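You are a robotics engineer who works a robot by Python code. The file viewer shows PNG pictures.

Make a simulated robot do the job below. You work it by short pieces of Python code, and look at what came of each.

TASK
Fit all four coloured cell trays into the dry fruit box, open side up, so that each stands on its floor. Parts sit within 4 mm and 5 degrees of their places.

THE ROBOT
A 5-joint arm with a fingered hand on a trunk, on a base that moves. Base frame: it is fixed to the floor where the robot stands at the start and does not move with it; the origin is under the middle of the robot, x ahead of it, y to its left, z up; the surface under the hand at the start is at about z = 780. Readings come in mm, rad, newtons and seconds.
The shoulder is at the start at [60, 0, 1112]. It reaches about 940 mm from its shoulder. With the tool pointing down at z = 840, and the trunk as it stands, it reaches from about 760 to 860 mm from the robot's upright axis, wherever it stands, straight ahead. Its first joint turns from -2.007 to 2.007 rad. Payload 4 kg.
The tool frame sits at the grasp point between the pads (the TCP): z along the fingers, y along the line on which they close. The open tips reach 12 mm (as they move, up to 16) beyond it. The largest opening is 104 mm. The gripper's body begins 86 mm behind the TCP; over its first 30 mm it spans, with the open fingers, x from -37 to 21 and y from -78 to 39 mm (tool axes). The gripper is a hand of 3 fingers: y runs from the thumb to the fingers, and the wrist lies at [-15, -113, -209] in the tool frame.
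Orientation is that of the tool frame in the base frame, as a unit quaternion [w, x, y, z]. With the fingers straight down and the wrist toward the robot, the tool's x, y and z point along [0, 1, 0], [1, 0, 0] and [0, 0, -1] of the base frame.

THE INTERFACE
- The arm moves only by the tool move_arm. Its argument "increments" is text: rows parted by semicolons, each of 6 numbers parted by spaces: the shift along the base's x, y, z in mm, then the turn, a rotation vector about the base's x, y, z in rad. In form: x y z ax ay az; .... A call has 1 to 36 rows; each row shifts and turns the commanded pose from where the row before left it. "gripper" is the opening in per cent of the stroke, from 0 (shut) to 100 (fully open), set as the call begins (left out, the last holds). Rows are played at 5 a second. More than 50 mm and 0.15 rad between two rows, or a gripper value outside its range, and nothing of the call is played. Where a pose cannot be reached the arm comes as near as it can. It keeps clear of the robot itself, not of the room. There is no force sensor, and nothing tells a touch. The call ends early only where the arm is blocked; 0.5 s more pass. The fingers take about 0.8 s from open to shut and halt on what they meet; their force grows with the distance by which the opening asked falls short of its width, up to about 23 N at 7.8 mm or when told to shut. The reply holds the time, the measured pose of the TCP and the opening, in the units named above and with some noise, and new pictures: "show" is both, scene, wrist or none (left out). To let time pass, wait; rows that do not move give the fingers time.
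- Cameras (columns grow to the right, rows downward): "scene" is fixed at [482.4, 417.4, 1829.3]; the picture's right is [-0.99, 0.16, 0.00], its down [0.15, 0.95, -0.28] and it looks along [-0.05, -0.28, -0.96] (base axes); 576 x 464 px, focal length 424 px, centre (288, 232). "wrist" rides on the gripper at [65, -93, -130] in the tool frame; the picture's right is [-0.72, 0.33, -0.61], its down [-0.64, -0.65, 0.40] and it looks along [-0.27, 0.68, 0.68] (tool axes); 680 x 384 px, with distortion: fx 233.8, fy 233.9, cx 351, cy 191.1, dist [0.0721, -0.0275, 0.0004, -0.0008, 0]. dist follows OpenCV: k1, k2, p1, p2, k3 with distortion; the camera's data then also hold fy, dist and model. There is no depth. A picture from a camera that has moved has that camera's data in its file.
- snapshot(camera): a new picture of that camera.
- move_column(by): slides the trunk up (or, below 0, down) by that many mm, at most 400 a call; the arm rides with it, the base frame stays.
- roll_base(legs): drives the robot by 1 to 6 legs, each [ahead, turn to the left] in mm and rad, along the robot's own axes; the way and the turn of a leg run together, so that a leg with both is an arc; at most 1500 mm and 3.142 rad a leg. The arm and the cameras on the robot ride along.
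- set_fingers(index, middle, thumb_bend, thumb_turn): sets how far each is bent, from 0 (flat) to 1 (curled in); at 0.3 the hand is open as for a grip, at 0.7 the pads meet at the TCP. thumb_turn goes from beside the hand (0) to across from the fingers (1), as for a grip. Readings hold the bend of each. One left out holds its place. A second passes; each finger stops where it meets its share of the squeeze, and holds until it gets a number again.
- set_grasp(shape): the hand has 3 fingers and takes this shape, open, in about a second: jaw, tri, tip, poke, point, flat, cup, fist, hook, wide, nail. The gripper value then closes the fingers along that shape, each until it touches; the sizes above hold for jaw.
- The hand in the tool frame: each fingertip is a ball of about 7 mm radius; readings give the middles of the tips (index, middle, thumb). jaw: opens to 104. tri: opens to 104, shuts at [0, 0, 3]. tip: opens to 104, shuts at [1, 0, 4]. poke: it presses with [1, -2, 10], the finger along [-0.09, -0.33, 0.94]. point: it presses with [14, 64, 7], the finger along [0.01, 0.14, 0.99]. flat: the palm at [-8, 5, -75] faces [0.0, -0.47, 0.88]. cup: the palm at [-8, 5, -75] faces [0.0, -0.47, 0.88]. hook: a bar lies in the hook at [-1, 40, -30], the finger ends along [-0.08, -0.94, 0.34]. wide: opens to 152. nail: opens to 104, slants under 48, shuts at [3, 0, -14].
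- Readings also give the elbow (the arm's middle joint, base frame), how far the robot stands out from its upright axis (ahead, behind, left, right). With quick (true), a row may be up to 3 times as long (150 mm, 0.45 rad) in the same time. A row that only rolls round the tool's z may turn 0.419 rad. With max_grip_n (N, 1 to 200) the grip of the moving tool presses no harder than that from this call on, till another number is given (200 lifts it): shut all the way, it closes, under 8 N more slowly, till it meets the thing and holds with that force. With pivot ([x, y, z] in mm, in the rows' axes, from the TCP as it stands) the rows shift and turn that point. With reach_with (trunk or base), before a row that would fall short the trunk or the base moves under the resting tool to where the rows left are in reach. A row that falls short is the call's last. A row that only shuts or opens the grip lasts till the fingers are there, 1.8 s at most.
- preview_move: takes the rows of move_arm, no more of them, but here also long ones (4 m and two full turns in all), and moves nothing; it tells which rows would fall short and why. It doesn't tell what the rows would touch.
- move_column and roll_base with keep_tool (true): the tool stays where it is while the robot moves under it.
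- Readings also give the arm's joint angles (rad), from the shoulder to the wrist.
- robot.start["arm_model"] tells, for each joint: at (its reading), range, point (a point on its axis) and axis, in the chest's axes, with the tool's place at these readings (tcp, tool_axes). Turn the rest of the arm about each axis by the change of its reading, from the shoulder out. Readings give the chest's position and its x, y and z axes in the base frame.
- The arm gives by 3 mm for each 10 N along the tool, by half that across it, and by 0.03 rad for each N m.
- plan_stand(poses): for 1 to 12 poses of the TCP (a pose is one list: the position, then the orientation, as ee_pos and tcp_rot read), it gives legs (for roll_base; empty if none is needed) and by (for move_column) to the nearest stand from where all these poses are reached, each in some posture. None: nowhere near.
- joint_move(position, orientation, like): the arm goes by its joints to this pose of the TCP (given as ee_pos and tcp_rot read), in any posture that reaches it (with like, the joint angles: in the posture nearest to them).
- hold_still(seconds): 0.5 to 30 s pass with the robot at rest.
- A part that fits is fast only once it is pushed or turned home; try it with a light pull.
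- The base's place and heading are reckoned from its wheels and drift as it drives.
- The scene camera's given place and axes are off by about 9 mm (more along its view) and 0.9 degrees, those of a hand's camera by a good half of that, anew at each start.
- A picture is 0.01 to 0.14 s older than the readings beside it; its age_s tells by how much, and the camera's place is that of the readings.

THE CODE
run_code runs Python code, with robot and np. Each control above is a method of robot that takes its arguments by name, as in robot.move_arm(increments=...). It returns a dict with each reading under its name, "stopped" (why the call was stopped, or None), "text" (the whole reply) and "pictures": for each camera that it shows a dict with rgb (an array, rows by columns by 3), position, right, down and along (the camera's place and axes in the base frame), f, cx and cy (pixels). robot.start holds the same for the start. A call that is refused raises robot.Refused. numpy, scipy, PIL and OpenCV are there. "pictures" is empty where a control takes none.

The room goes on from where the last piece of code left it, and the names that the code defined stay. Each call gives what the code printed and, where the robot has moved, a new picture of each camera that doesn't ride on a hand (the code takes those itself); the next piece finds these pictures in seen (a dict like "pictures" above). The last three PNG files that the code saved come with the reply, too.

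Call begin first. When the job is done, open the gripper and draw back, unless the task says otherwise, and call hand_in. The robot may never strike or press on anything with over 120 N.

Request:
begin()

```text
The code runs in /workdir/runs/start0.
time: 0.0
ee_pos: [489.2, -264.8, 1019.9]
tcp_rot: [-0.001, 0.883, 0.47, 0.003]
finger_gap: 103.5
shape: jaw
bend: [0.3, 0.3, 0.3, 0.97]
fingertips: [[6.4, 57.5, 3.3], [-11.2, 58.1, 4.0], [-0.1, -59.7, 2.5]]
joint angles: [0.583, 0.194, 0.0, 2.11, 0.0, 0.192, 0.014]
elbow: [144.0, -55.2, 1438.5]
trunk travel left (down, up): [-625.0, 365.0]
robot x, y, heading: [-0.8, 0.4, 0.005]
stands out: [552.0, 286.0, 326.0, 326.0]
chest position: [1.0, -0.6, 1111.9]
chest axes: [[1.0, 0.0, 0.0], [0.0, 1.0, 0.0], [0.0, 0.0, 1.0]]
at 0 s; pictures: scene
```

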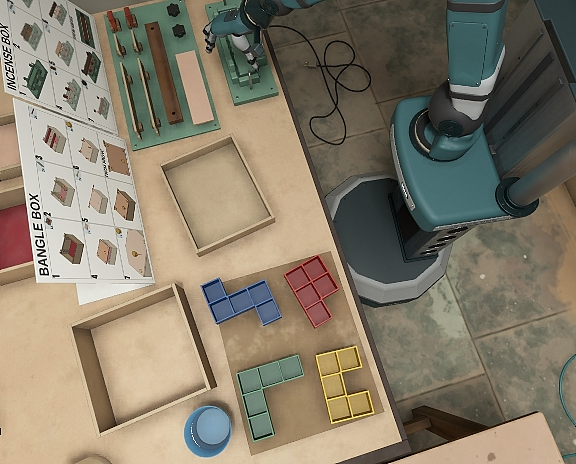

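```python
import numpy as np, cv2
from PIL import Image
s=robot.start
for k,v in s.items():
    if k not in('pictures',): print(k,':',v)
p=s['pictures']['scene']
print({k:v for k,v in p.items() if k!='rgb'})
Image.fromarray(p['rgb']).resize((1728,1392),Image.LANCZOS).save('scene0.png')
w=robot.snapshot(camera='wrist')
print(w.keys())
pw=w['pictures']['wrist']
print({k:v for k,v in pw.items() if k!='rgb'})
Image.fromarray(pw['rgb']).resize((1360,768),Image.LANCZOS).save('wrist0.png')
```

```text
stopped : None
text : time: 0.0
ee_pos: [489.2, -264.8, 1019.9]
tcp_rot: [-0.001, 0.883, 0.47, 0.003]
finger_gap: 103.5
shape: jaw
bend: [0.3, 0.3, 0.3, 0.97]
fingertips: [[6.4, 57.5, 3.3], [-11.2, 58.1, 4.0], [-0.1, -59.7, 2.5]]
joint angles: [0.583, 0.194, 0.0, 2.11, 0.0, 0.192, 0.014]
elbow: [144.0, -55.2, 1438.5]
trunk travel left (down, up): [-625.0, 365.0]
robot x, y, heading: [-0.8, 0.4, 0.005]
stands out: [552.0, 286.0, 326.0, 326.0]
chest position: [1.0, -0.6, 1111.9]
chest axes: [[1.0, 0.0, 0.0], [0.0, 1.0, 0.0], [0.0, 0.0, 1.0]]
time : 0.0
ee_pos : [489.2, -264.8, 1019.9]
tcp_rot : [-0.001, 0.883, 0.47, 0.003]
finger_gap : 103.5
shape : jaw
bend : [0.3, 0.3, 0.3, 0.97]
fingertips : [[6.4, 57.5, 3.3], [-11.2, 58.1, 4.0], [-0.1, -59.7, 2.5]]
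joint angles : [0.583, 0.194, 0.0, 2.11, 0.0, 0.192, 0.014]
elbow : [144.0, -55.2, 1438.5]
trunk travel left (down, up) : [-625.0, 365.0]
robot x, y, heading : [-0.8, 0.4, 0.005]
stands out : [552.0, 286.0, 326.0, 326.0]
chest position : [1.0, -0.6, 1111.9]
chest axes : [[1.0, 0.0, 0.0], [0.0, 1.0, 0.0], [0.0, 0.0, 1.0]]
arm_model : {'at': [0.58311, 0.19303, 0.0, 2.1101, 0.0, 0.19268, 0.01379], 'range': [[-1.95477, 1.95477], [-0.31416, 2.70526], [0.0, 0.0], [0.03491, 2.56563], [0.0, 0.0], [-2.00713, 2.00713], [-3.00197, 3.00197]], 'point': [[60.0, 0.0, -99.9], [60.0, 0.0, 0.1], [76.3, -10.8, 100.0], [145.0, -56.1, 326.0], [236.3, -116.3, 277.9], [385.9, -215.0, 116.6], [421.1, -238.2, 60.7]], 'axis': [[0.0, 0.0, -1.0], [0.5506, 0.8348, 0.0], [0.0, 0.0, 0.0], [0.5506, 0.8348, 0.0], [0.0, 0.0, 0.0], [0.5506, 0.8348, 0.0], [0.5023, -0.3313, -0.7987]], 'slides': [False, False, False, False, False, False, False], 'tcp': [489.4, -264.5, -92.5], 'tool_axes': [[0.5597, 0.8286, 0.0083], [0.8287, -0.5597, -0.0001], [0.0046, 0.007, -1.0]]}
{'position': array([ 482.4,  417.4, 1829.3]), 'right': array([-0.9869,  0.1616,  0.    ]), 'down': array([ 0.155 ,  0.9466, -0.2828]), 'along': array([-0.0457, -0.2791, -0.9592]), 'f': 424.0, 'cx': 288.0, 'cy': 232.0, 'age_s': 0.072}
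dict_keys(['stopped', 'text', 'taken', 'pictures'])
{'position': array([ 446.7, -159.5, 1149.2]), 'right': array([-0.1362, -0.7826,  0.6075]), 'down': array([-0.898 , -0.1615, -0.4093]), 'along': array([ 0.4185, -0.6013, -0.6807]), 'f': 233.8, 'cx': 351.0, 'cy': 191.1, 'fy': 233.9, 'dist': array([ 0.0721, -0.0275,  0.0004, -0.0008,  0.    ]), 'model': 'radial', 'age_s': 0.034}
at 0 s; pictures: scene0.png, wrist0.png
```

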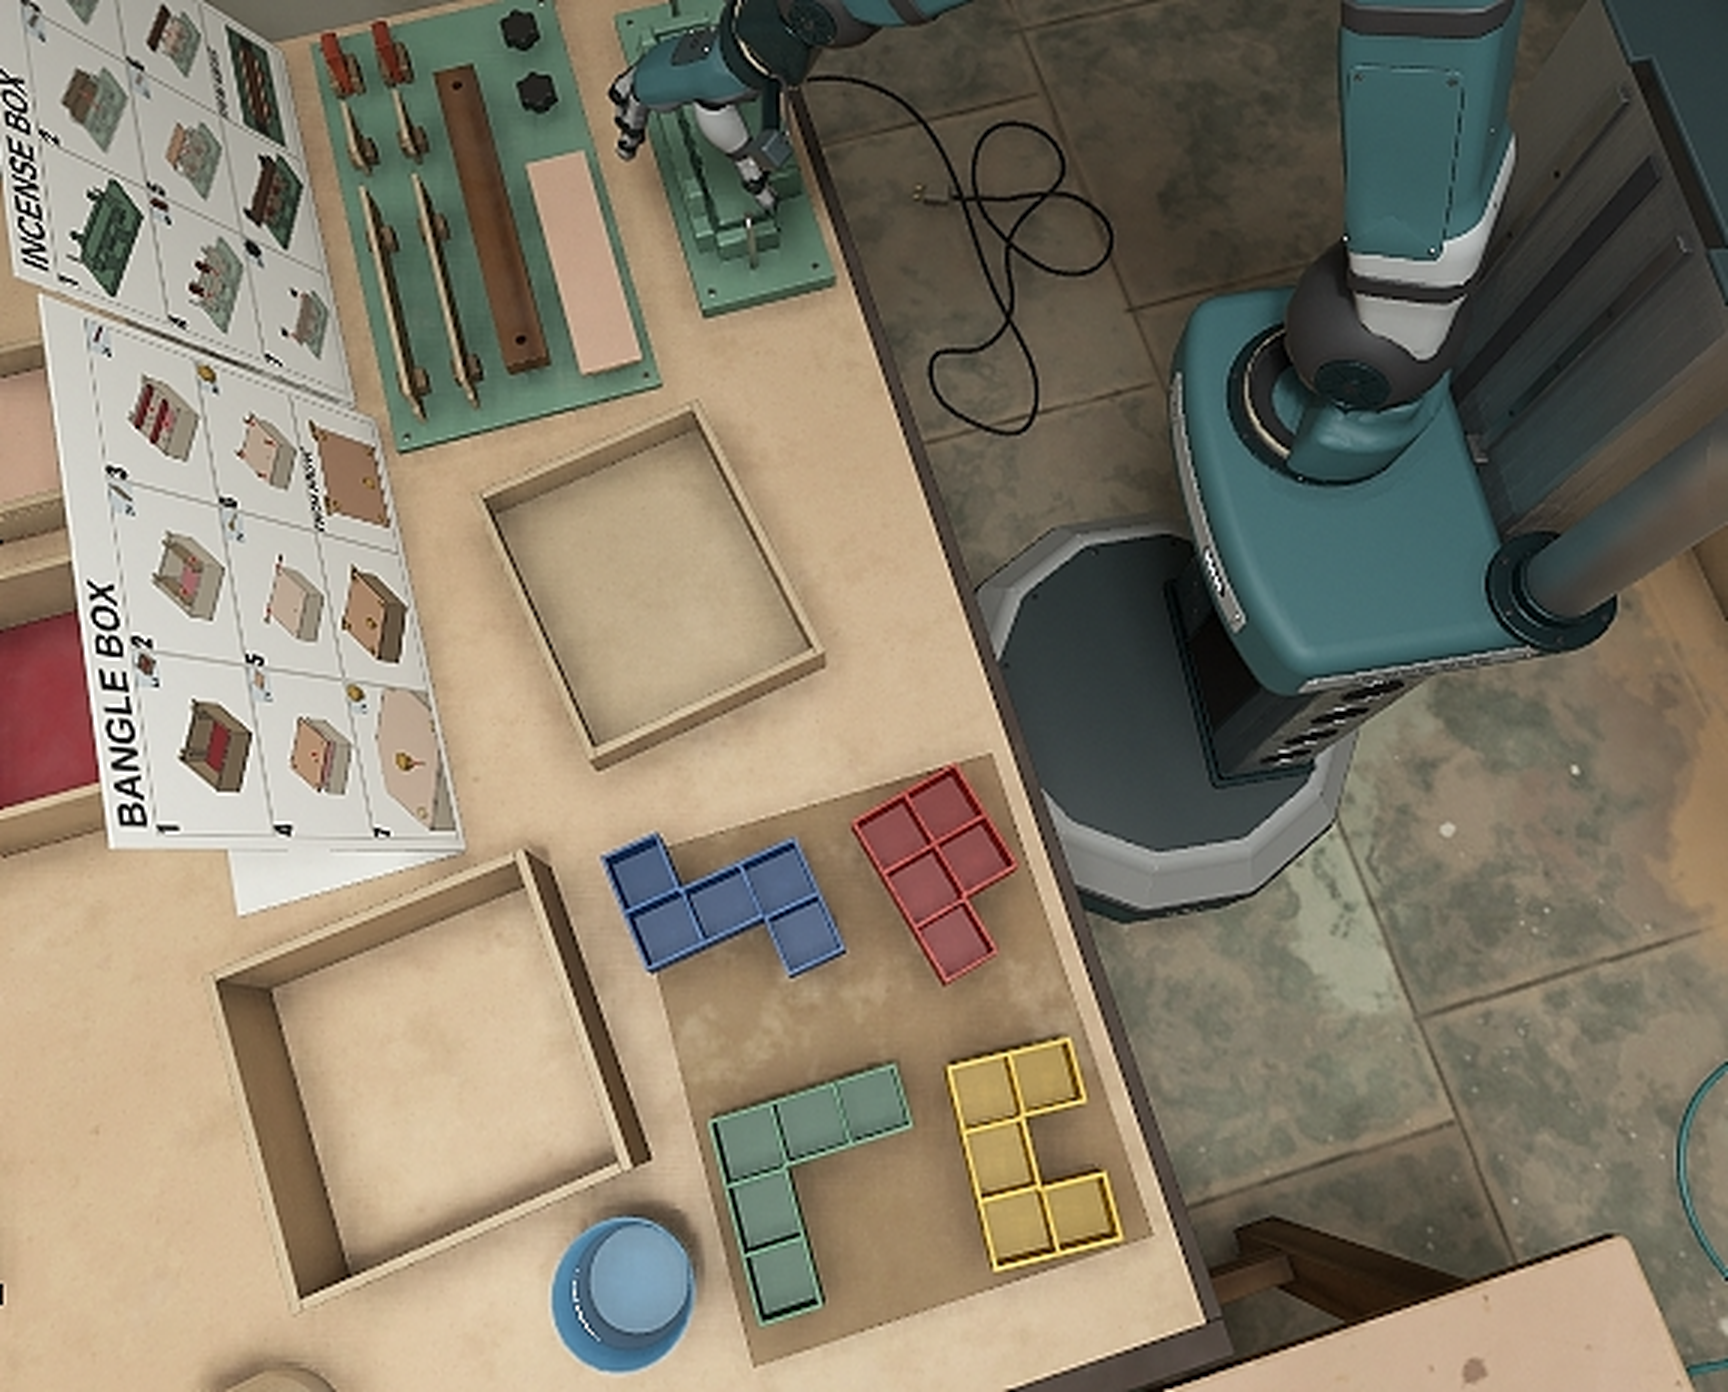

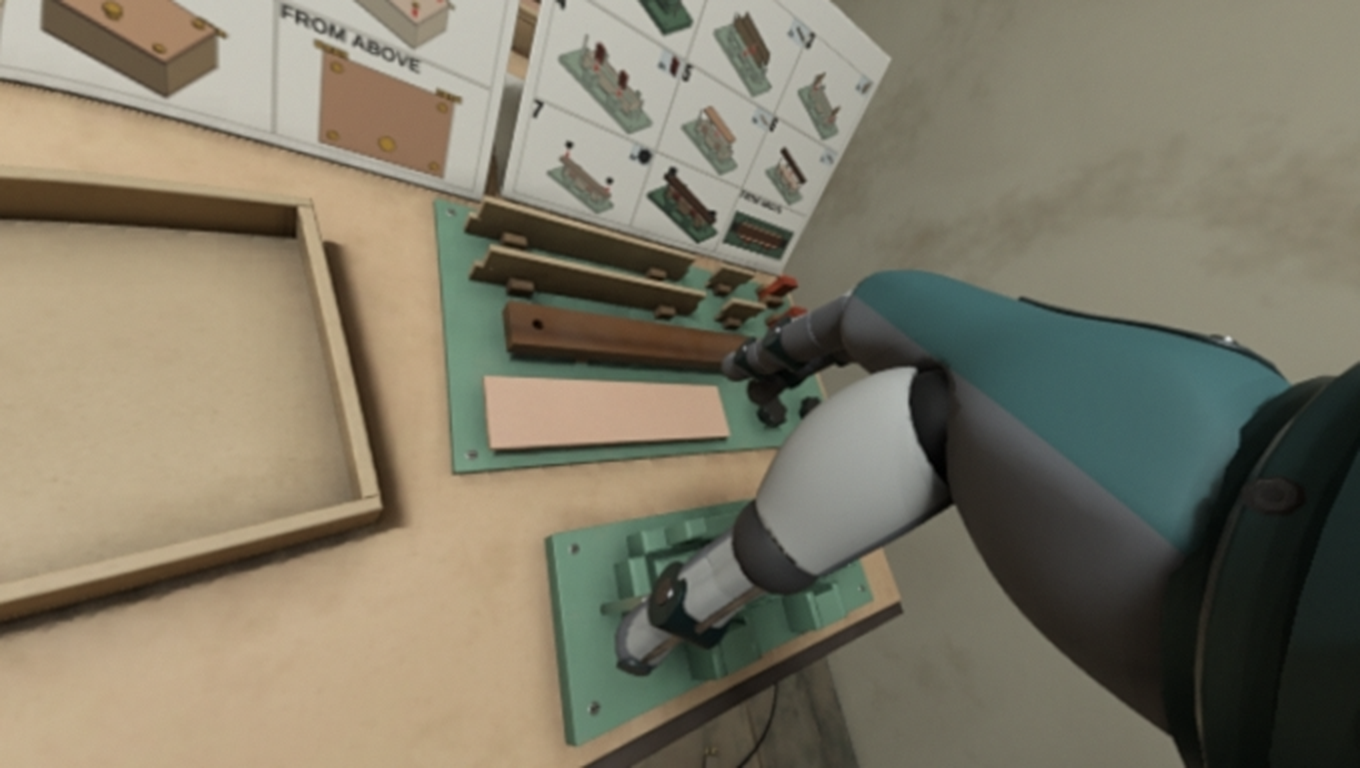

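```python
from scipy.spatial.transform import Rotation as Rot
np.set_printoptions(precision=2,suppress=True,linewidth=160)
def ray(p,uv):
    uv=np.atleast_2d(np.array(uv,float))
    if 'dist' in p:
        K=np.array([[p['f'],0,p['cx']],[0,p['fy'],p['cy']],[0,0,1]])
        n=cv2.undistortPointsIter(uv.reshape(-1,1,2),K,np.array(p['dist']),None,None,(cv2.TERM_CRITERIA_COUNT|cv2.TERM_CRITERIA_EPS,50,1e-9)).reshape(-1,2)
    else:
        n=(uv-[p['cx'],p['cy']])/p['f']
    return n[:,:1]*p['right']+n[:,1:]*p['down']+p['along']
def onz(p,uv,z):
    d=ray(p,uv); t=(z-p['position'][2])/d[:,2]
    return p['position']+d*t[:,None]
def proj(p,P):
    P=np.atleast_2d(P)-p['position']
    x=P@p['right'];y=P@p['down'];z=P@p['along']
    x=x/z;y=y/z
    if 'dist' in p:
        k1,k2,p1,p2,k3=p['dist'];r2=x*x+y*y
        f=1+k1*r2+k2*r2*r2+k3*r2**3
        xd=x*f+2*p1*x*y+p2*(r2+2*x*x);yd=y*f+p1*(r2+2*y*y)+2*p2*x*y
        return np.c_[p['f']*xd+p['cx'],p['fy']*yd+p['cy']]
    return np.c_[p['f']*x+p['cx'],p['f']*y+p['cy']]
S0=p
def s3(uv,z): return onz(S0,(np.array(uv,float)+0.5)/3-0.5,z)
print('box rim',s3([(474,495),(698,402),(825,652),(594,755)],815))
print('frame rim',s3([(212,977),(527,850),(630,1166),(297,1310)],860))
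print('blue',s3([(602,858),(657,835),(682,888),(795,840),(845,952),(791,976),(765,915),(650,970)],810))
print('red',s3([(853,824),(953,766),(1017,864),(966,897),(996,951),(946,983)],810))
print('green',s3([(711,1120),(895,1063),(912,1126),(787,1166),(822,1305),(760,1325)],810))
print('yellow',s3([(947,1066),(1070,1039),(1085,1102),(1110,1172),(1123,1239),(995,1269)],810))
print('table edge',s3([(800,90),(1000,640),(1225,1325),(1010,1390)],780))
print('cup',s3([(622,1295)],780),s3([(640,1275)],870))
print('other table',s3([(1170,1390),(1620,1236),(1690,1390)],780))
print('card',s3([(465,850),(378,418),(240,915)],780))
Image.fromarray(p['rgb'][230:464,180:420]).resize((1440,1404),Image.BICUBIC).save('c1.png')
```

```text
box rim [[ 740.94 -114.11  815.  ]
 [ 536.79 -172.66  815.  ]
 [ 460.87   77.94  815.  ]
 [ 661.48  135.3   815.  ]]
frame rim [[952.18 271.56 860.  ]
 [711.92 214.23 860.  ]
 [659.02 453.92 860.  ]
 [897.99 510.24 860.  ]]
blue [[664.72 219.99 810.  ]
 [618.83 208.54 810.  ]
 [604.06 254.37 810.  ]
 [509.18 230.64 810.  ]
 [483.29 325.22 810.  ]
 [528.03 336.68 810.  ]
 [541.53 286.33 810.  ]
 [636.69 314.21 810.  ]]
red [[460.81 225.28 810.  ]
 [371.98 190.88 810.  ]
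 [335.81 278.76 810.  ]
 [381.16 298.14 810.  ]
 [365.6  343.7  810.  ]
 [408.96 361.62 810.  ]]
green [[603.69 433.   810.  ]
 [458.52 414.54 810.  ]
 [453.51 461.98 810.  ]
 [551.38 474.92 810.  ]
 [539.91 573.78 810.  ]
 [586.56 579.65 810.  ]]
yellow [[419.4  423.2  810.  ]
 [321.83 418.83 810.  ]
 [320.13 466.21 810.  ]
 [312.1  518.4  810.  ]
 [312.63 565.64 810.  ]
 [410.28 570.42 810.  ]]
table edge [[ 394.26 -523.47  780.  ]
 [ 307.92   79.98  780.  ]
 [ 245.11  640.84  780.  ]
 [ 412.88  657.78  780.  ]]
cup [[689.64 547.15 780.  ]] [[658.17 525.4  870.  ]]
other table [[295.88 676.94 780.  ]
 [-67.81 629.33 780.  ]
 [-84.39 739.21 780.  ]]
card [[ 781.69  189.14  780.  ]
 [ 831.1  -224.22  780.  ]
 [ 967.42  213.02  780.  ]]
at 0 s; pictures: c1.png
```

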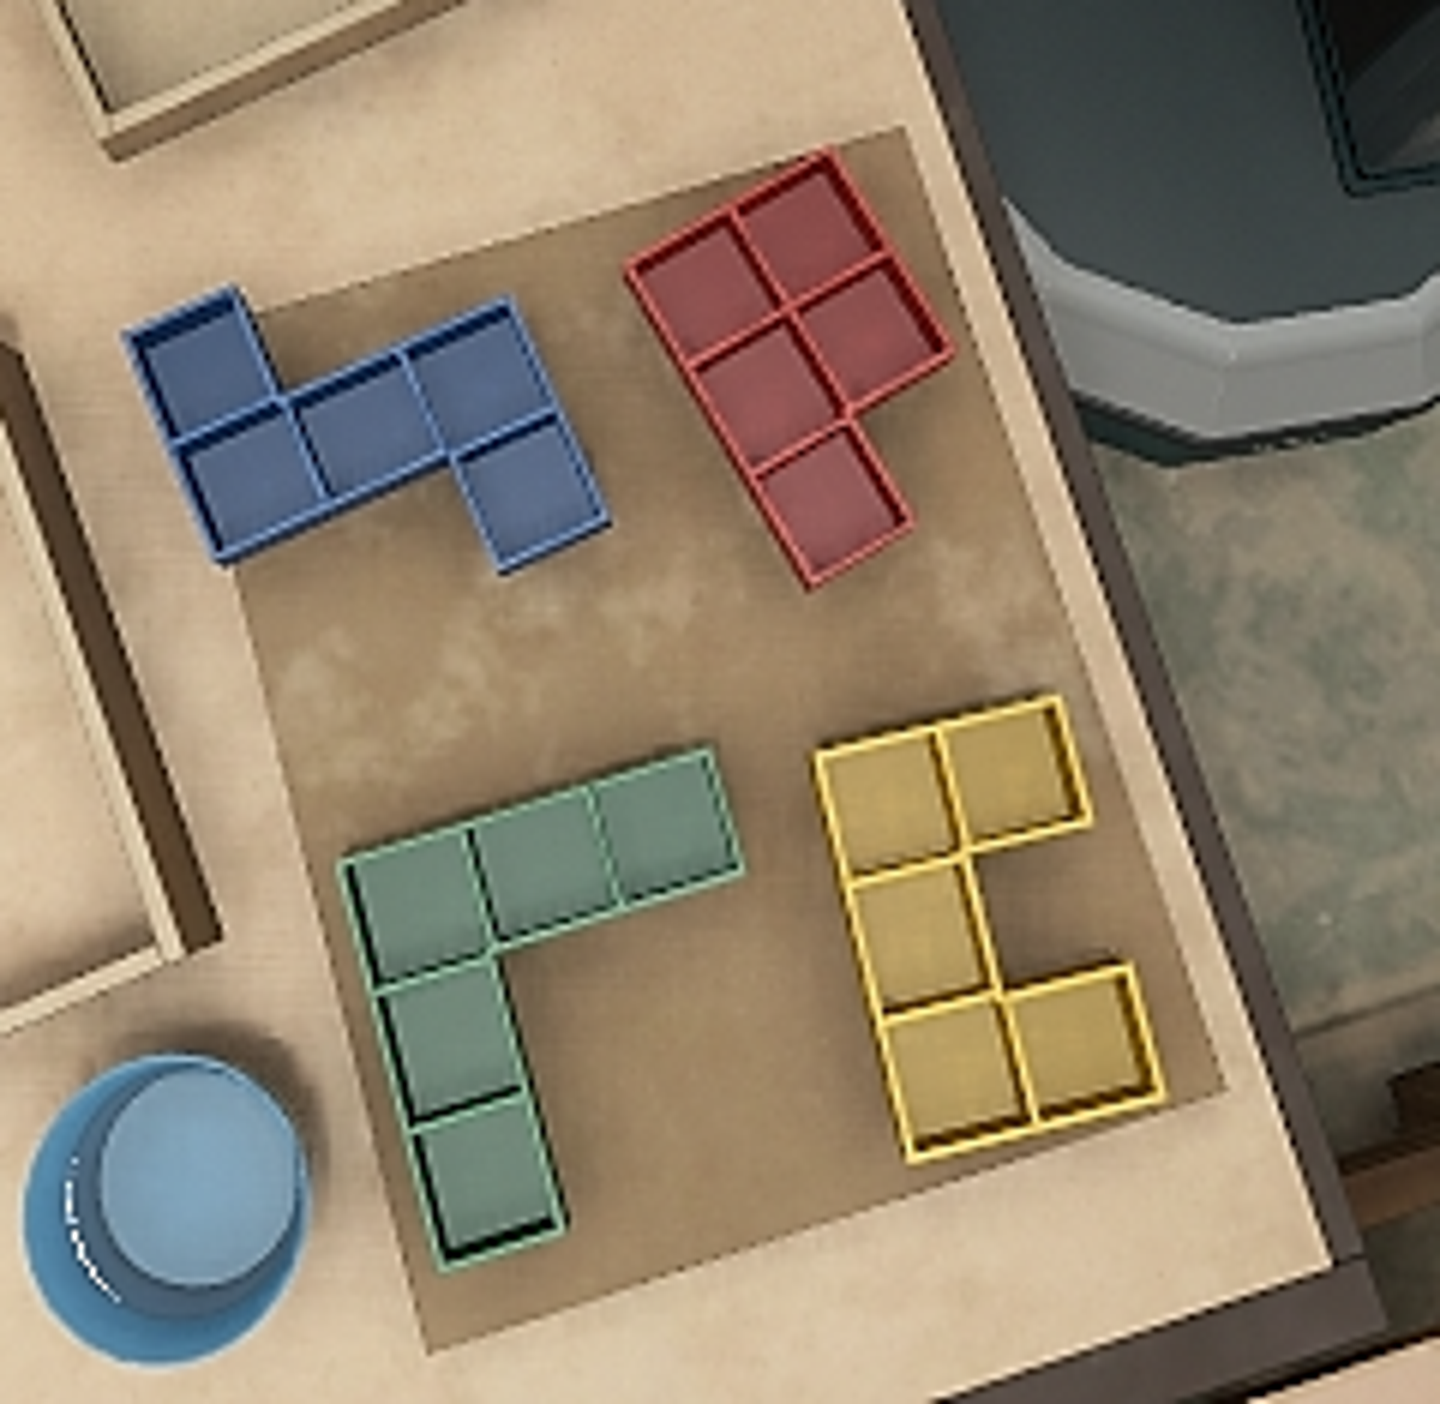

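```python
pieces={'B':[(2,0),(0,1),(1,1),(2,1),(0,2)],'R':[(0,0),(1,0),(0,1),(1,1),(1,2)],'G':[(0,0),(1,0),(2,0),(2,1),(2,2)],'Y':[(0,0),(1,0),(1,1),(1,2),(0,2)]}
def rot(c,k):
    for _ in range(k): c=[(-y,x) for x,y in c]
    mx=min(x for x,y in c);my=min(y for x,y in c)
    return [(x-mx,y-my) for x,y in c]
pl={}
for n,c in pieces.items():
    pl[n]=[]
    for k in range(4):
        r=rot(c,k)
        for a in range(4):
            for b in range(5):
                cc=[(x+a,y+b) for x,y in r]
                if all(x<4 and y<5 for x,y in cc): pl[n].append((k,frozenset(cc)))
sols=[]
def rec(names,used,cur):
    if not names: sols.append(dict(cur));return
    n=names[0]
    for k,cc in pl[n]:
        if not cc&used: rec(names[1:],used|cc,cur+[(n,(k,cc))])
rec(list(pieces),frozenset(),[])
for so in sols:
    print({n:v[0]*90 for n,v in so.items()})
    for i in range(3,-1,-1):
        print(' '.join([n for n in so if (i,j) in so[n][1]][0] for j in range(4,-1,-1)))
AM=robot.start['arm_model']
idx=[0,1,3,5,6]
def fk(q):
    # chest frame; returns p,R and joint points
    R=np.eye(3);t=np.zeros(3);pts=[]
    for i,qi in zip(idx,q):
        a=np.array(AM['axis'][i]);a=a/np.linalg.norm(a);pt=np.array(AM['point'][i])
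        pts.append(R@pt+t)
        Ri=Rot.from_rotvec(a*(qi-AM['at'][i])).as_matrix()
        t=t+R@(pt-Ri@pt);R=R@Ri
    return R@np.array(AM['tcp'])+t,R@np.array(AM['tool_axes']).T,np.array(pts)
q0=[AM['at'][i] for i in idx]
P,R,pts=fk(q0)
print(P,R,pts)
print('roll axis in tool',R.T@np.array(AM['axis'][6]),'pt',R.T@(pts[4]-P),'wrist',R.T@(pts[3]-P))
for q in ([0,0,0.0,0,0],[0,np.pi/2,0,0,0]):
    P,R,pts=fk(q);print(P,'\n',R,'\n',pts)
```

```text
{'B': 0, 'R': 90, 'G': 90, 'Y': 180}
G G G R R
G B B R R
G B Y R Y
B B Y Y Y
{'B': 0, 'R': 270, 'G': 270, 'Y': 0}
Y Y Y B B
Y R Y B G
R R B B G
R R G G G
{'B': 180, 'R': 90, 'G': 90, 'Y': 180}
G G G R R
G B B R R
G B Y R Y
B B Y Y Y
{'B': 180, 'R': 270, 'G': 270, 'Y': 0}
Y Y Y B B
Y R Y B G
R R B B G
R R G G G
[ 489.4 -264.5  -92.5] [[ 0.56  0.83  0.  ]
 [ 0.83 -0.56  0.01]
 [ 0.01 -0.   -1.  ]] [[  60.     0.   -99.9]
 [  60.     0.     0.1]
 [ 145.   -56.1  326. ]
 [ 385.9 -215.   116.6]
 [ 421.1 -238.2   60.7]]
roll axis in tool [-0.   0.6  0.8] pt [ -15.16  -71.34 -153.33] wrist [ -15.18 -113.5  -209.23]
[ 95.48  15.14 929.48] 
 [[-0.  -0.8  0.6]
 [ 1.   0.   0. ]
 [-0.   0.6  0.8]] 
 [[ 60.     0.   -99.9 ]
 [ 60.     0.     0.1 ]
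 [ 97.43  -0.03 339.48]
 [ 60.2   -0.04 694.09]
 [ 60.17  -0.03 764.1 ]]
[989.38  15.18 -35.38] 
 [[-0.   0.6  0.8]
 [ 1.   0.   0. ]
 [-0.   0.8 -0.6]] 
 [[ 60.     0.   -99.9 ]
 [ 60.     0.     0.1 ]
 [399.38  -0.02 -37.33]
 [753.99  -0.01  -0.1 ]
 [824.     0.01  -0.07]]
at 0 s; pictures: none, as the robot has not moved
```

```python
print('cable',s3([(920,195),(810,78),(1112,240),(1000,432),(930,370)],0))
print('base',s3([(975,590),(1070,525),(1345,790),(1255,880),(1140,905)],200))
print('leg',s3([(1240,1235),(1275,1220)],0))
Rz=lambda a:Rot.from_euler('z',a).as_matrix()
Ry=lambda a:Rot.from_euler('y',a).as_matrix()
Rx=lambda a:Rot.from_euler('x',a).as_matrix()
_,R0,_=fk([0,0,0,0,0]); u,_,vt=np.linalg.svd(R0);R0=u@vt
print(R0)
WR=np.array([-15.18,-113.5,-209.23])
def q2R(q): return Rot.from_quat([q[1],q[2],q[3],q[0]]).as_matrix()
def R2q(R):
    q=Rot.from_matrix(R).as_quat();return [float(q[3]),float(q[0]),float(q[1]),float(q[2])]
ST={'r':robot.start}
def upd(r): ST['r']=r; return r
def shoulder():
    r=ST['r'];return np.array(r['chest position'])+60*np.array(r['chest axes'][0])
def orient(P,beta,roll):
    sh=shoulder();az=np.arctan2(P[1]-sh[1],P[0]-sh[0])
    for _ in range(30):
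        R=Rz(az)@Ry(beta)@Rz(roll)@R0
        w=P+R@WR; az=np.arctan2(w[1]-sh[1],w[0]-sh[0])
    return Rz(az)@Ry(beta)@Rz(roll)@R0,az
def cur():
    r=ST['r'];j=r['joint angles']
    return np.array(r['ee_pos']),j[1]+j[3]+j[5],j[6]
P,b,ro=cur();R,az=orient(P,b,ro);print(b,ro,az,Rot.from_matrix(R.T@q2R(ST['r']['tcp_rot'])).as_rotvec()*57.3)
def rows_for(P0,R0_,path):
    rows=[];Pp,Rp=P0,R0_
    for P,R in path:
        rows.append(np.r_[P-Pp,Rot.from_matrix(R@Rp.T).as_rotvec()]);Pp,Rp=P,R
    return rows
def fmt(rows): return '; '.join(' '.join('%.3f'%v for v in r[:3])+' '+' '.join('%.5f'%v for v in r[3:]) for r in rows)
CMD={'P':P,'R':q2R(ST['r']['tcp_rot']),'b':b,'ro':ro}
def plan(P1,b1,ro1,step=30,ast=0.1):
    P0,b0,ro0=CMD['P'],CMD['b'],CMD['ro'];P1=np.array(P1,float)
    R1,_=orient(P1,b1,ro1)
    n=int(np.ceil(max(np.linalg.norm(P1-P0)/step,(abs(b1-b0)+abs(ro1-ro0))/ast,Rot.from_matrix(R1@CMD['R'].T).magnitude()/ast,1)))
    while True:
        path=[]
        for k in range(1,n+1):
            t=k/n;P=P0+(P1-P0)*t;path.append((P,orient(P,b0+(b1-b0)*t,ro0+(ro1-ro0)*t)[0]))
        rows=rows_for(P0,CMD['R'],path)
        if max(np.linalg.norm(r[3:]) for r in rows)<0.14 or n>100: break
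        n+=2
    return path,rows
def go(P1,b1=None,ro1=None,step=30,ast=0.1,verbose=True,**kw):
    b1=CMD['b'] if b1 is None else b1; ro1=CMD['ro'] if ro1 is None else ro1
    path,rows=plan(P1,b1,ro1,step,ast)
    for k in range(0,len(rows),36):
        r=upd(robot.move_arm(increments=fmt(rows[k:k+36]),**kw))
        if r['stopped']: print('STOPPED',r['text']);break
    CMD.update(P=path[-1][0],R=path[-1][1],b=b1,ro=ro1)
    e=np.array(r['ee_pos'])-CMD['P'];er=Rot.from_matrix(q2R(r['tcp_rot'])@CMD['R'].T).as_rotvec()*57.3
    if verbose: print('t',r['time'],'at',r['ee_pos'],'err',e,er,'gap',r['finger_gap'],'q',r['joint angles'],'chest',r['chest position'])
    return r
path,rows=plan([540,-80,1020],np.pi,0)
print(robot.preview_move(increments=fmt(rows))['text'])
```

```text
cable [[  159.65  -976.15     0.  ]
 [  307.71 -1245.26     0.  ]
 [ -142.64  -836.43     0.  ]
 [  111.1   -515.57     0.  ]
 [  201.81  -643.64     0.  ]]
base [[ 231.43 -183.09  200.  ]
 [  83.09 -256.74  200.  ]
 [-193.98  169.8   200.  ]
 [ -48.79  265.26  200.  ]
 [ 103.67  272.57  200.  ]]
leg [[ 22.72 703.82   0.  ]
 [-28.   693.28   0.  ]]
[[-0.  -0.8  0.6]
 [ 1.  -0.   0. ]
 [-0.   0.6  0.8]]
2.496 0.014 -0.5840076744543139 [-0.08 -0.13 -0.15]
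every row is in reach
fingertips at the last pose, as now bent (base frame): [[585.0, -83.0, 982.0], [581.0, -99.0, 981.0], [492.0, -70.0, 1053.0]]
at 0 s; pictures: scene
```

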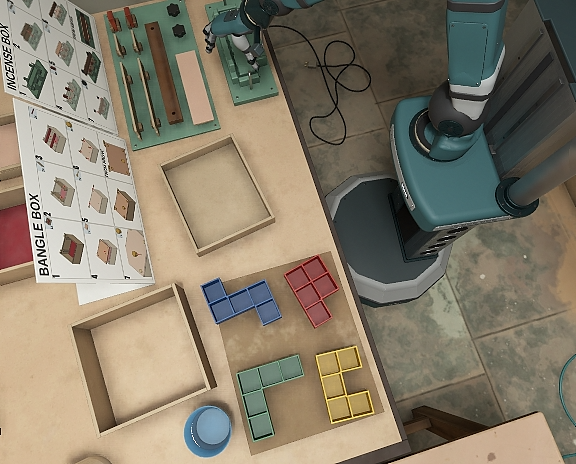

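```python
PICS={}
def snap(name,cam='wrist',save=True,sc=2):
    w=robot.snapshot(camera=cam);p=w['pictures'][cam]
    p=dict(p);p['ee']=np.array(ST['r']['ee_pos']);p['R']=q2R(ST['r']['tcp_rot']);p['base']=ST['r']['robot x, y, heading'];p['tips']=np.array(ST['r']['fingertips'])
    PICS[name]=p
    if save:
        h,wd=p['rgb'].shape[:2]
        Image.fromarray(p['rgb']).resize((wd*sc,h*sc),Image.BICUBIC).save(name+'.png')
    return p
r=go([590,-90,1000],np.pi,0)
print(r['text'])
snap('w1')
```

```text
t 2.1 at [589.9, -90.2, 999.8] err [-0.1 -0.2 -0.2] [0.13 0.19 0.05] gap 103.8 q [0.195, 0.663, 0.0, 1.361, 0.0, 1.121, -0.002] chest [0.7, -0.6, 1111.9]
time: 2.1
ee_pos: [589.9, -90.2, 999.8]
tcp_rot: [-0.247, 0.732, 0.602, -0.202]
finger_gap: 103.8
shape: jaw
bend: [0.3, 0.3, 0.3, 0.97]
fingertips: [[6.4, 57.5, 3.3], [-11.2, 58.1, 4.0], [-0.1, -59.7, 2.5]]
joint angles: [0.195, 0.663, 0.0, 1.361, 0.0, 1.121, -0.002]
elbow: [293.6, -46.8, 1356.4]
joints allow a turn about the tool's z of: [0.0, 0.0]
trunk travel left (down, up): [-625.0, 365.0]
robot x, y, heading: [-0.8, 0.4, 0.005]
stands out: [675.0, 286.0, 326.0, 326.0]
chest position: [0.7, -0.6, 1111.9]
chest axes: [[1.0, 0.0, 0.0003], [0.0, 1.0, 0.0], [-0.0003, 0.0, 1.0]]
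at 2 s; pictures: scene, w1.png
```

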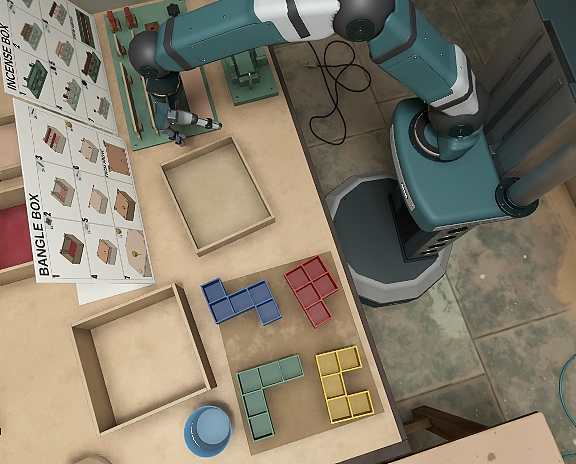

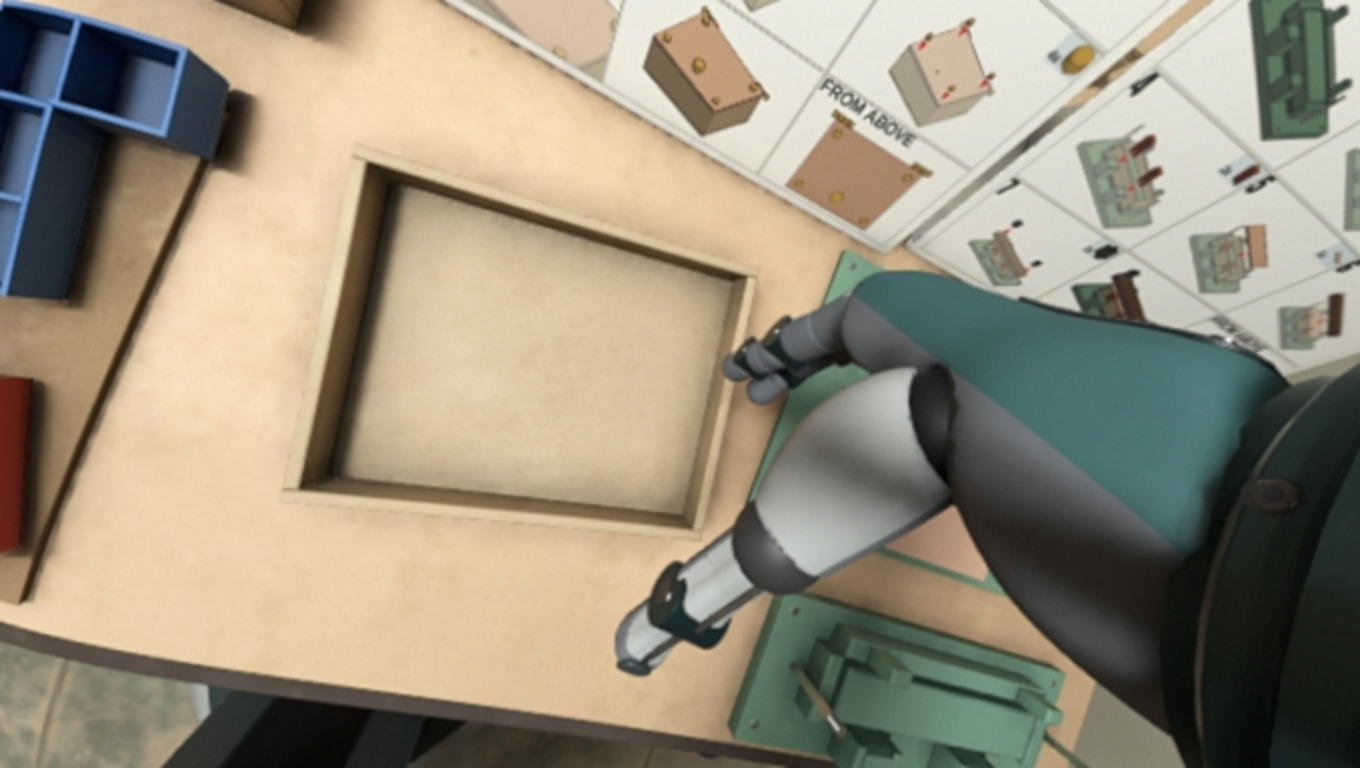

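```python
for g in [60,40,25,15,8,0]:
    r=upd(robot.move_arm(increments='0 0 0 0 0 0',gripper=g))
    print(g,r['finger_gap'],r['bend'],r['fingertips'])
    if g in(25,0): snap('jaw%d'%g)
for sh in ['tri','tip','nail']:
    r=upd(robot.set_grasp(shape=sh));print(sh,r['finger_gap'],r['bend'],r['fingertips'])
    for g in [40,20,0]:
        r=upd(robot.move_arm(increments='0 0 0 0 0 0',gripper=g))
        print(g,r['finger_gap'],r['bend'],r['fingertips'])
    snap(sh+'0',save=False)
ims=[PICS[k]['rgb'][120:330,260:520] for k in['jaw0','tri0','tip0','nail0']]
Image.fromarray(np.vstack([np.hstack(ims[:2]),np.hstack(ims[2:])])).resize((1560,1260),Image.BICUBIC).save('shapes.png')
```

```text
60 62.7 [0.46, 0.46, 0.46, 1.0] [[6.6, 37.5, 4.0], [-11.1, 37.7, 4.2], [0.1, -39.6, 3.5]]
40 41.3 [0.55, 0.54, 0.54, 1.0] [[6.0, 27.5, 4.1], [-11.4, 27.9, 4.0], [-0.3, -28.0, 3.0]]
25 25.6 [0.59, 0.6, 0.59, 1.0] [[6.4, 19.8, 3.9], [-11.3, 20.3, 3.7], [0.2, -20.2, 2.4]]
15 16.1 [0.69, 0.66, 0.65, 1.0] [[5.7, 10.5, 2.0], [-10.5, 13.4, 2.4], [1.2, -8.6, 0.5]]
8 8.8 [0.71, 0.69, 0.66, 1.0] [[6.4, 8.1, 2.1], [-11.1, 8.9, 2.5], [1.1, -5.0, 0.8]]
0 0.0 [0.71, 0.71, 0.7, 1.0] [[7.2, 4.2, 3.6], [-10.6, 2.3, 3.4], [0.5, -1.4, 1.0]]
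tri 98.4 [0.33, 0.33, 0.32, 0.98] [[8.7, 54.8, 3.5], [-8.5, 54.9, 5.3], [0.8, -53.3, 3.7]]
40 41.2 [0.54, 0.54, 0.54, 1.0] [[9.0, 27.6, 3.8], [-9.1, 27.3, 3.7], [0.0, -28.0, 2.9]]
20 23.9 [0.64, 0.63, 0.61, 1.0] [[9.2, 15.2, 2.7], [-8.9, 17.7, 3.5], [-0.1, -16.0, 2.4]]
0 0.0 [0.71, 0.71, 0.7, 1.0] [[8.2, 3.6, 3.4], [-9.1, 5.2, 3.5], [0.6, -3.6, 2.6]]
tip 96.3 [0.32, 0.91, 0.32, 0.98] [[3.2, 54.5, 3.9], [-9.5, -5.0, -43.5], [-1.4, -50.9, 4.2]]
40 39.3 [0.55, 0.93, 0.55, 1.0] [[0.0, 26.1, 4.2], [-8.7, -4.1, -48.2], [0.1, -26.2, 3.1]]
20 19.6 [0.62, 0.93, 0.62, 1.0] [[0.8, 17.1, 4.0], [-8.9, -4.2, -46.7], [-0.2, -18.5, 3.5]]
0 0.1 [0.7, 0.93, 0.7, 1.0] [[1.8, 2.6, 4.1], [-8.9, -4.2, -46.7], [-1.0, -9.1, 3.7]]
nail 95.8 [0.33, 0.93, 0.32, 0.99] [[0.2, 55.2, 2.7], [-8.9, -4.2, -46.7], [-0.2, -51.5, 3.9]]
40 41.1 [0.65, 0.93, 0.42, 1.0] [[1.0, 27.6, -14.5], [-8.9, -4.2, -46.7], [0.8, -27.9, -14.9]]
20 19.5 [0.72, 0.93, 0.5, 1.0] [[1.9, 16.1, -12.0], [-8.9, -4.2, -46.7], [1.8, -17.7, -14.9]]
0 0.1 [0.76, 0.93, 0.52, 1.0] [[4.6, 4.4, -13.1], [-8.9, -4.2, -46.7], [2.5, -6.9, -14.2]]
at 26 s; pictures: scene, jaw25.png, jaw0.png, shapes.png
```

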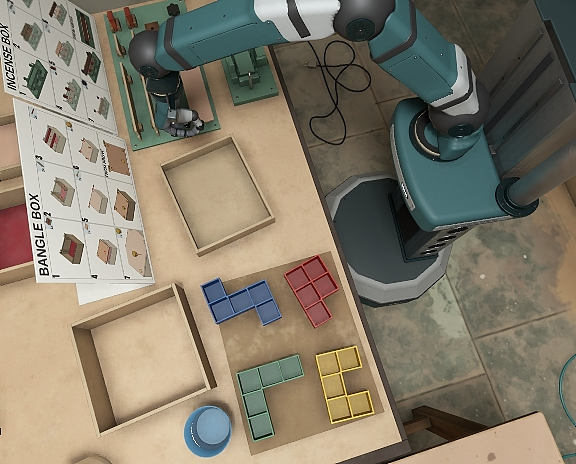

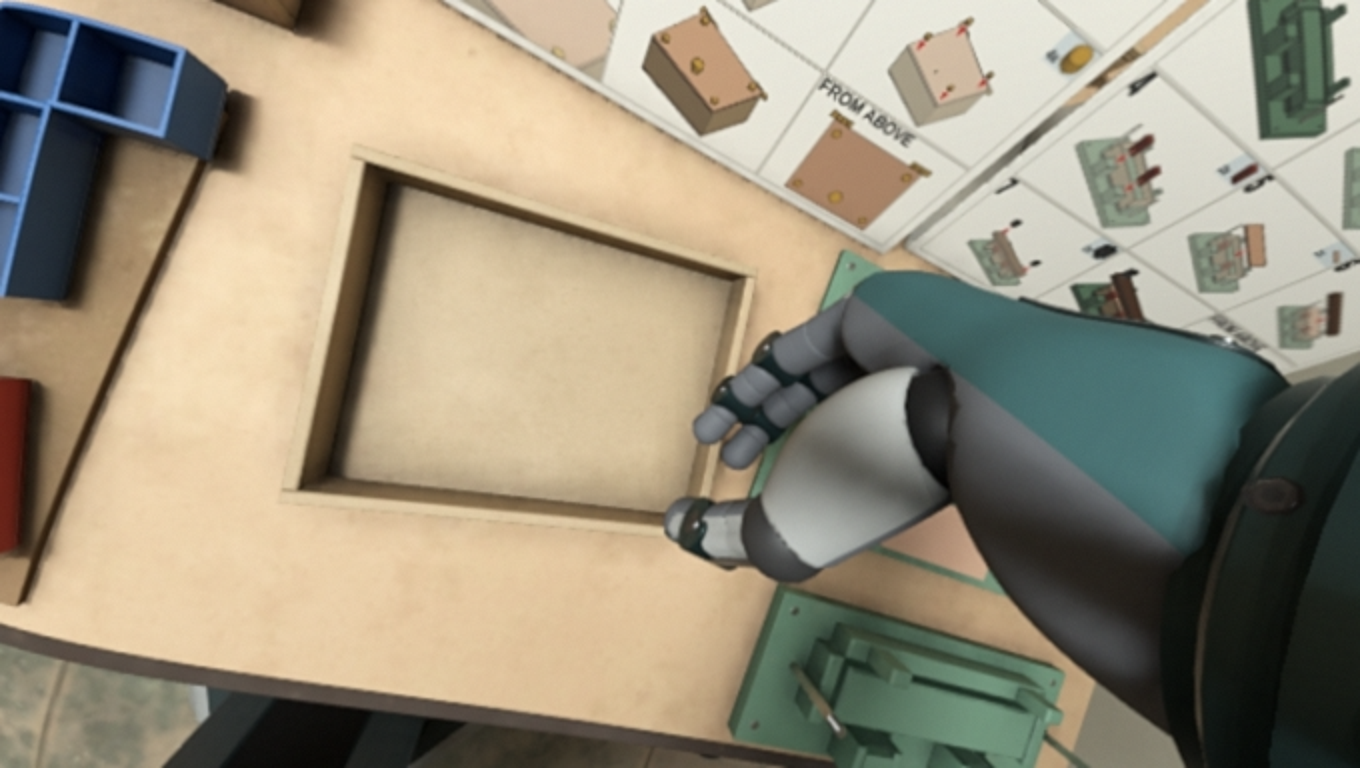

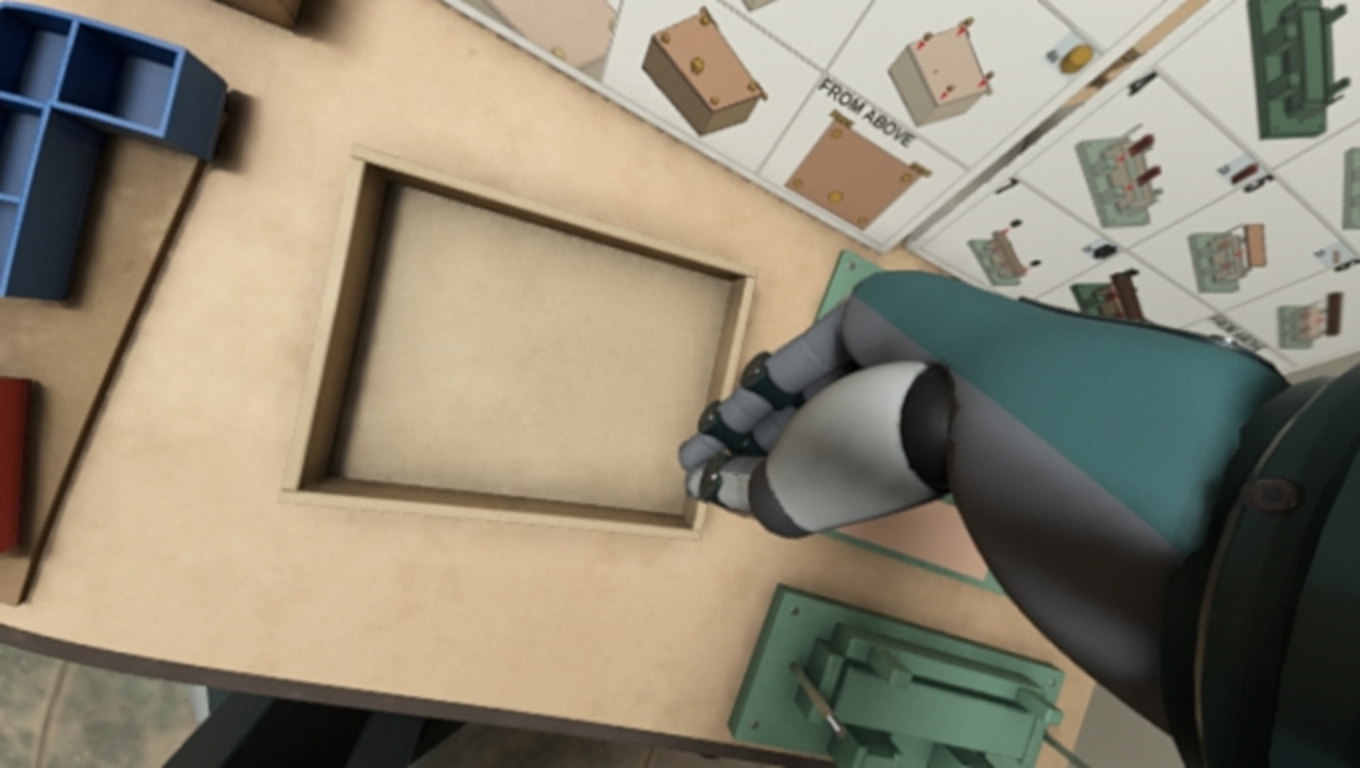

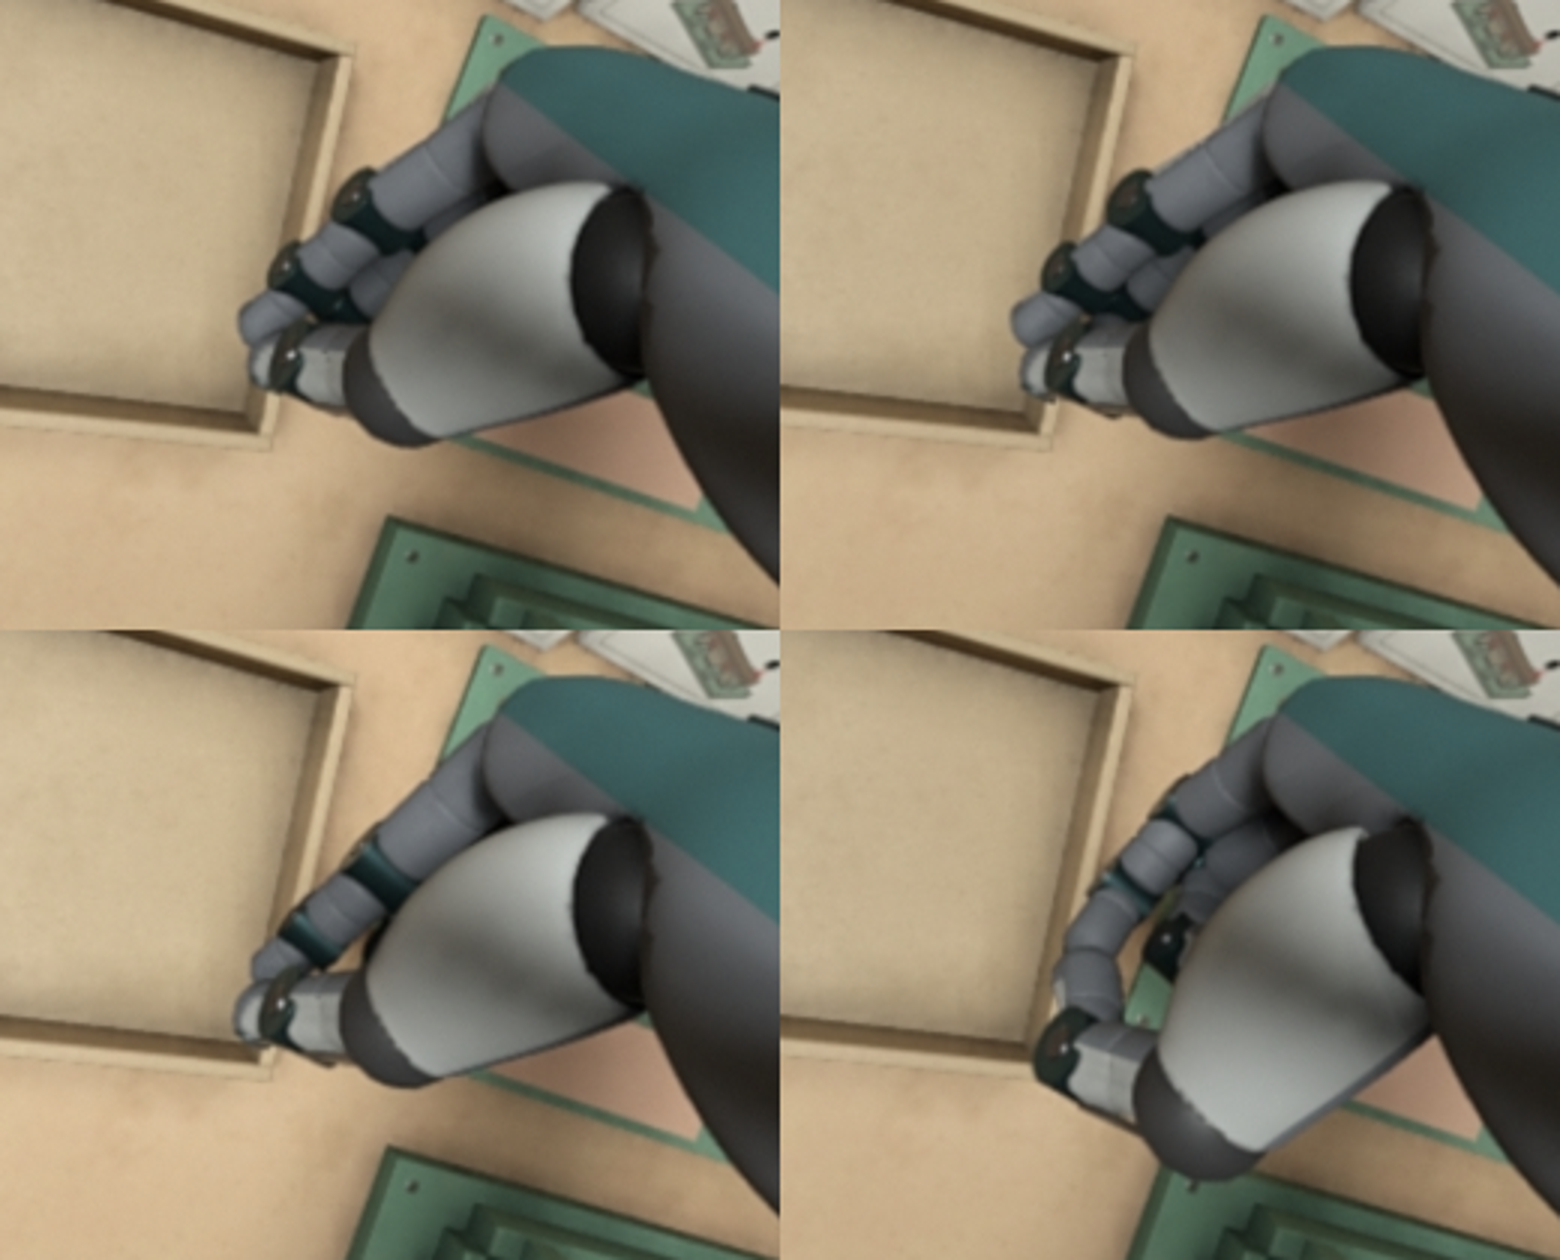

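```python
r=upd(robot.set_grasp(shape='jaw'))
for b_ in [0.6,0.7,0.75,0.8,0.85,0.9]:
    r=upd(robot.set_fingers(index=b_,middle=b_,thumb_bend=0.3));print(b_,r['bend'],r['fingertips'])
r=upd(robot.set_fingers(index=0.3,middle=0.3,thumb_bend=0.3))
for b_ in [0.6,0.7,0.8,0.9]:
    r=upd(robot.set_fingers(thumb_bend=b_));print(b_,r['bend'],r['fingertips'])
r=upd(robot.set_grasp(shape='jaw'))
r=upd(robot.move_arm(increments='0 0 0 0 0 0',gripper=25))
go([600,-80,900],np.pi,0);snap('w2')
go([560,180,920],np.pi,0);snap('w3')
go([430,330,920],np.pi,0);snap('w4')
```

```text
0.6 [0.59, 0.6, 0.35, 0.98] [[6.2, 20.8, 4.0], [-10.6, 20.6, 4.0], [1.0, -60.5, 1.6]]
0.7 [0.69, 0.7, 0.36, 0.98] [[6.6, 6.8, 4.3], [-11.7, 7.6, 4.1], [1.0, -60.5, 1.6]]
0.75 [0.75, 0.75, 0.35, 0.98] [[5.1, -4.3, -3.2], [-10.2, -2.0, -5.4], [0.0, -59.2, 1.0]]
0.8 [0.8, 0.8, 0.35, 0.99] [[4.1, -11.6, -13.1], [-10.9, -10.5, -16.2], [0.0, -59.2, 1.0]]
0.85 [0.84, 0.85, 0.35, 1.0] [[3.7, -15.9, -24.1], [-9.4, -12.7, -26.6], [0.1, -60.1, 1.5]]
0.9 [0.9, 0.9, 0.35, 1.0] [[4.0, -16.2, -38.3], [-8.9, -14.1, -39.4], [0.1, -60.1, 1.5]]
0.6 [0.55, 0.33, 0.53, 0.98] [[4.5, 29.0, 1.8], [-11.0, 55.3, 3.2], [4.7, -21.3, 2.6]]
0.7 [0.37, 0.3, 0.72, 0.98] [[5.6, 49.1, 4.0], [-11.0, 58.6, 3.9], [6.1, -8.0, 3.5]]
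0.8 [0.3, 0.3, 0.82, 0.99] [[6.6, 58.1, 3.5], [-11.0, 58.6, 3.9], [9.3, 10.2, -4.7]]
0.9 [0.3, 0.3, 1.0, 0.83] [[6.6, 58.1, 3.5], [-11.0, 58.6, 3.9], [4.9, 25.0, -16.8]]
t 44.3 at [601.1, -77.9, 898.5] err [ 1.1  2.1 -1.5] [ 0.09  0.35 -0.31] gap 25.4 q [0.173, 0.829, 0.0, 1.375, 0.0, 0.944, 0.005] chest [1.2, -0.6, 1112.0]
t 46.6 at [560.4, 179.1, 919.9] err [ 0.4 -0.9 -0.1] [ 0.08 -0.25 -0.17] gap 25.4 q [-0.314, 0.747, 0.0, 1.456, 0.0, 0.935, -0.002] chest [1.2, -0.6, 1111.9]
t 48.4 at [431.4, 329.7, 918.3] err [ 1.4 -0.3 -1.7] [-0.04  0.15 -0.46] gap 25.4 q [-0.696, 0.661, 0.0, 1.621, 0.0, 0.859, 0.002] chest [1.2, -0.5, 1111.9]
at 48 s; pictures: scene, w2.png, w3.png, w4.png
```

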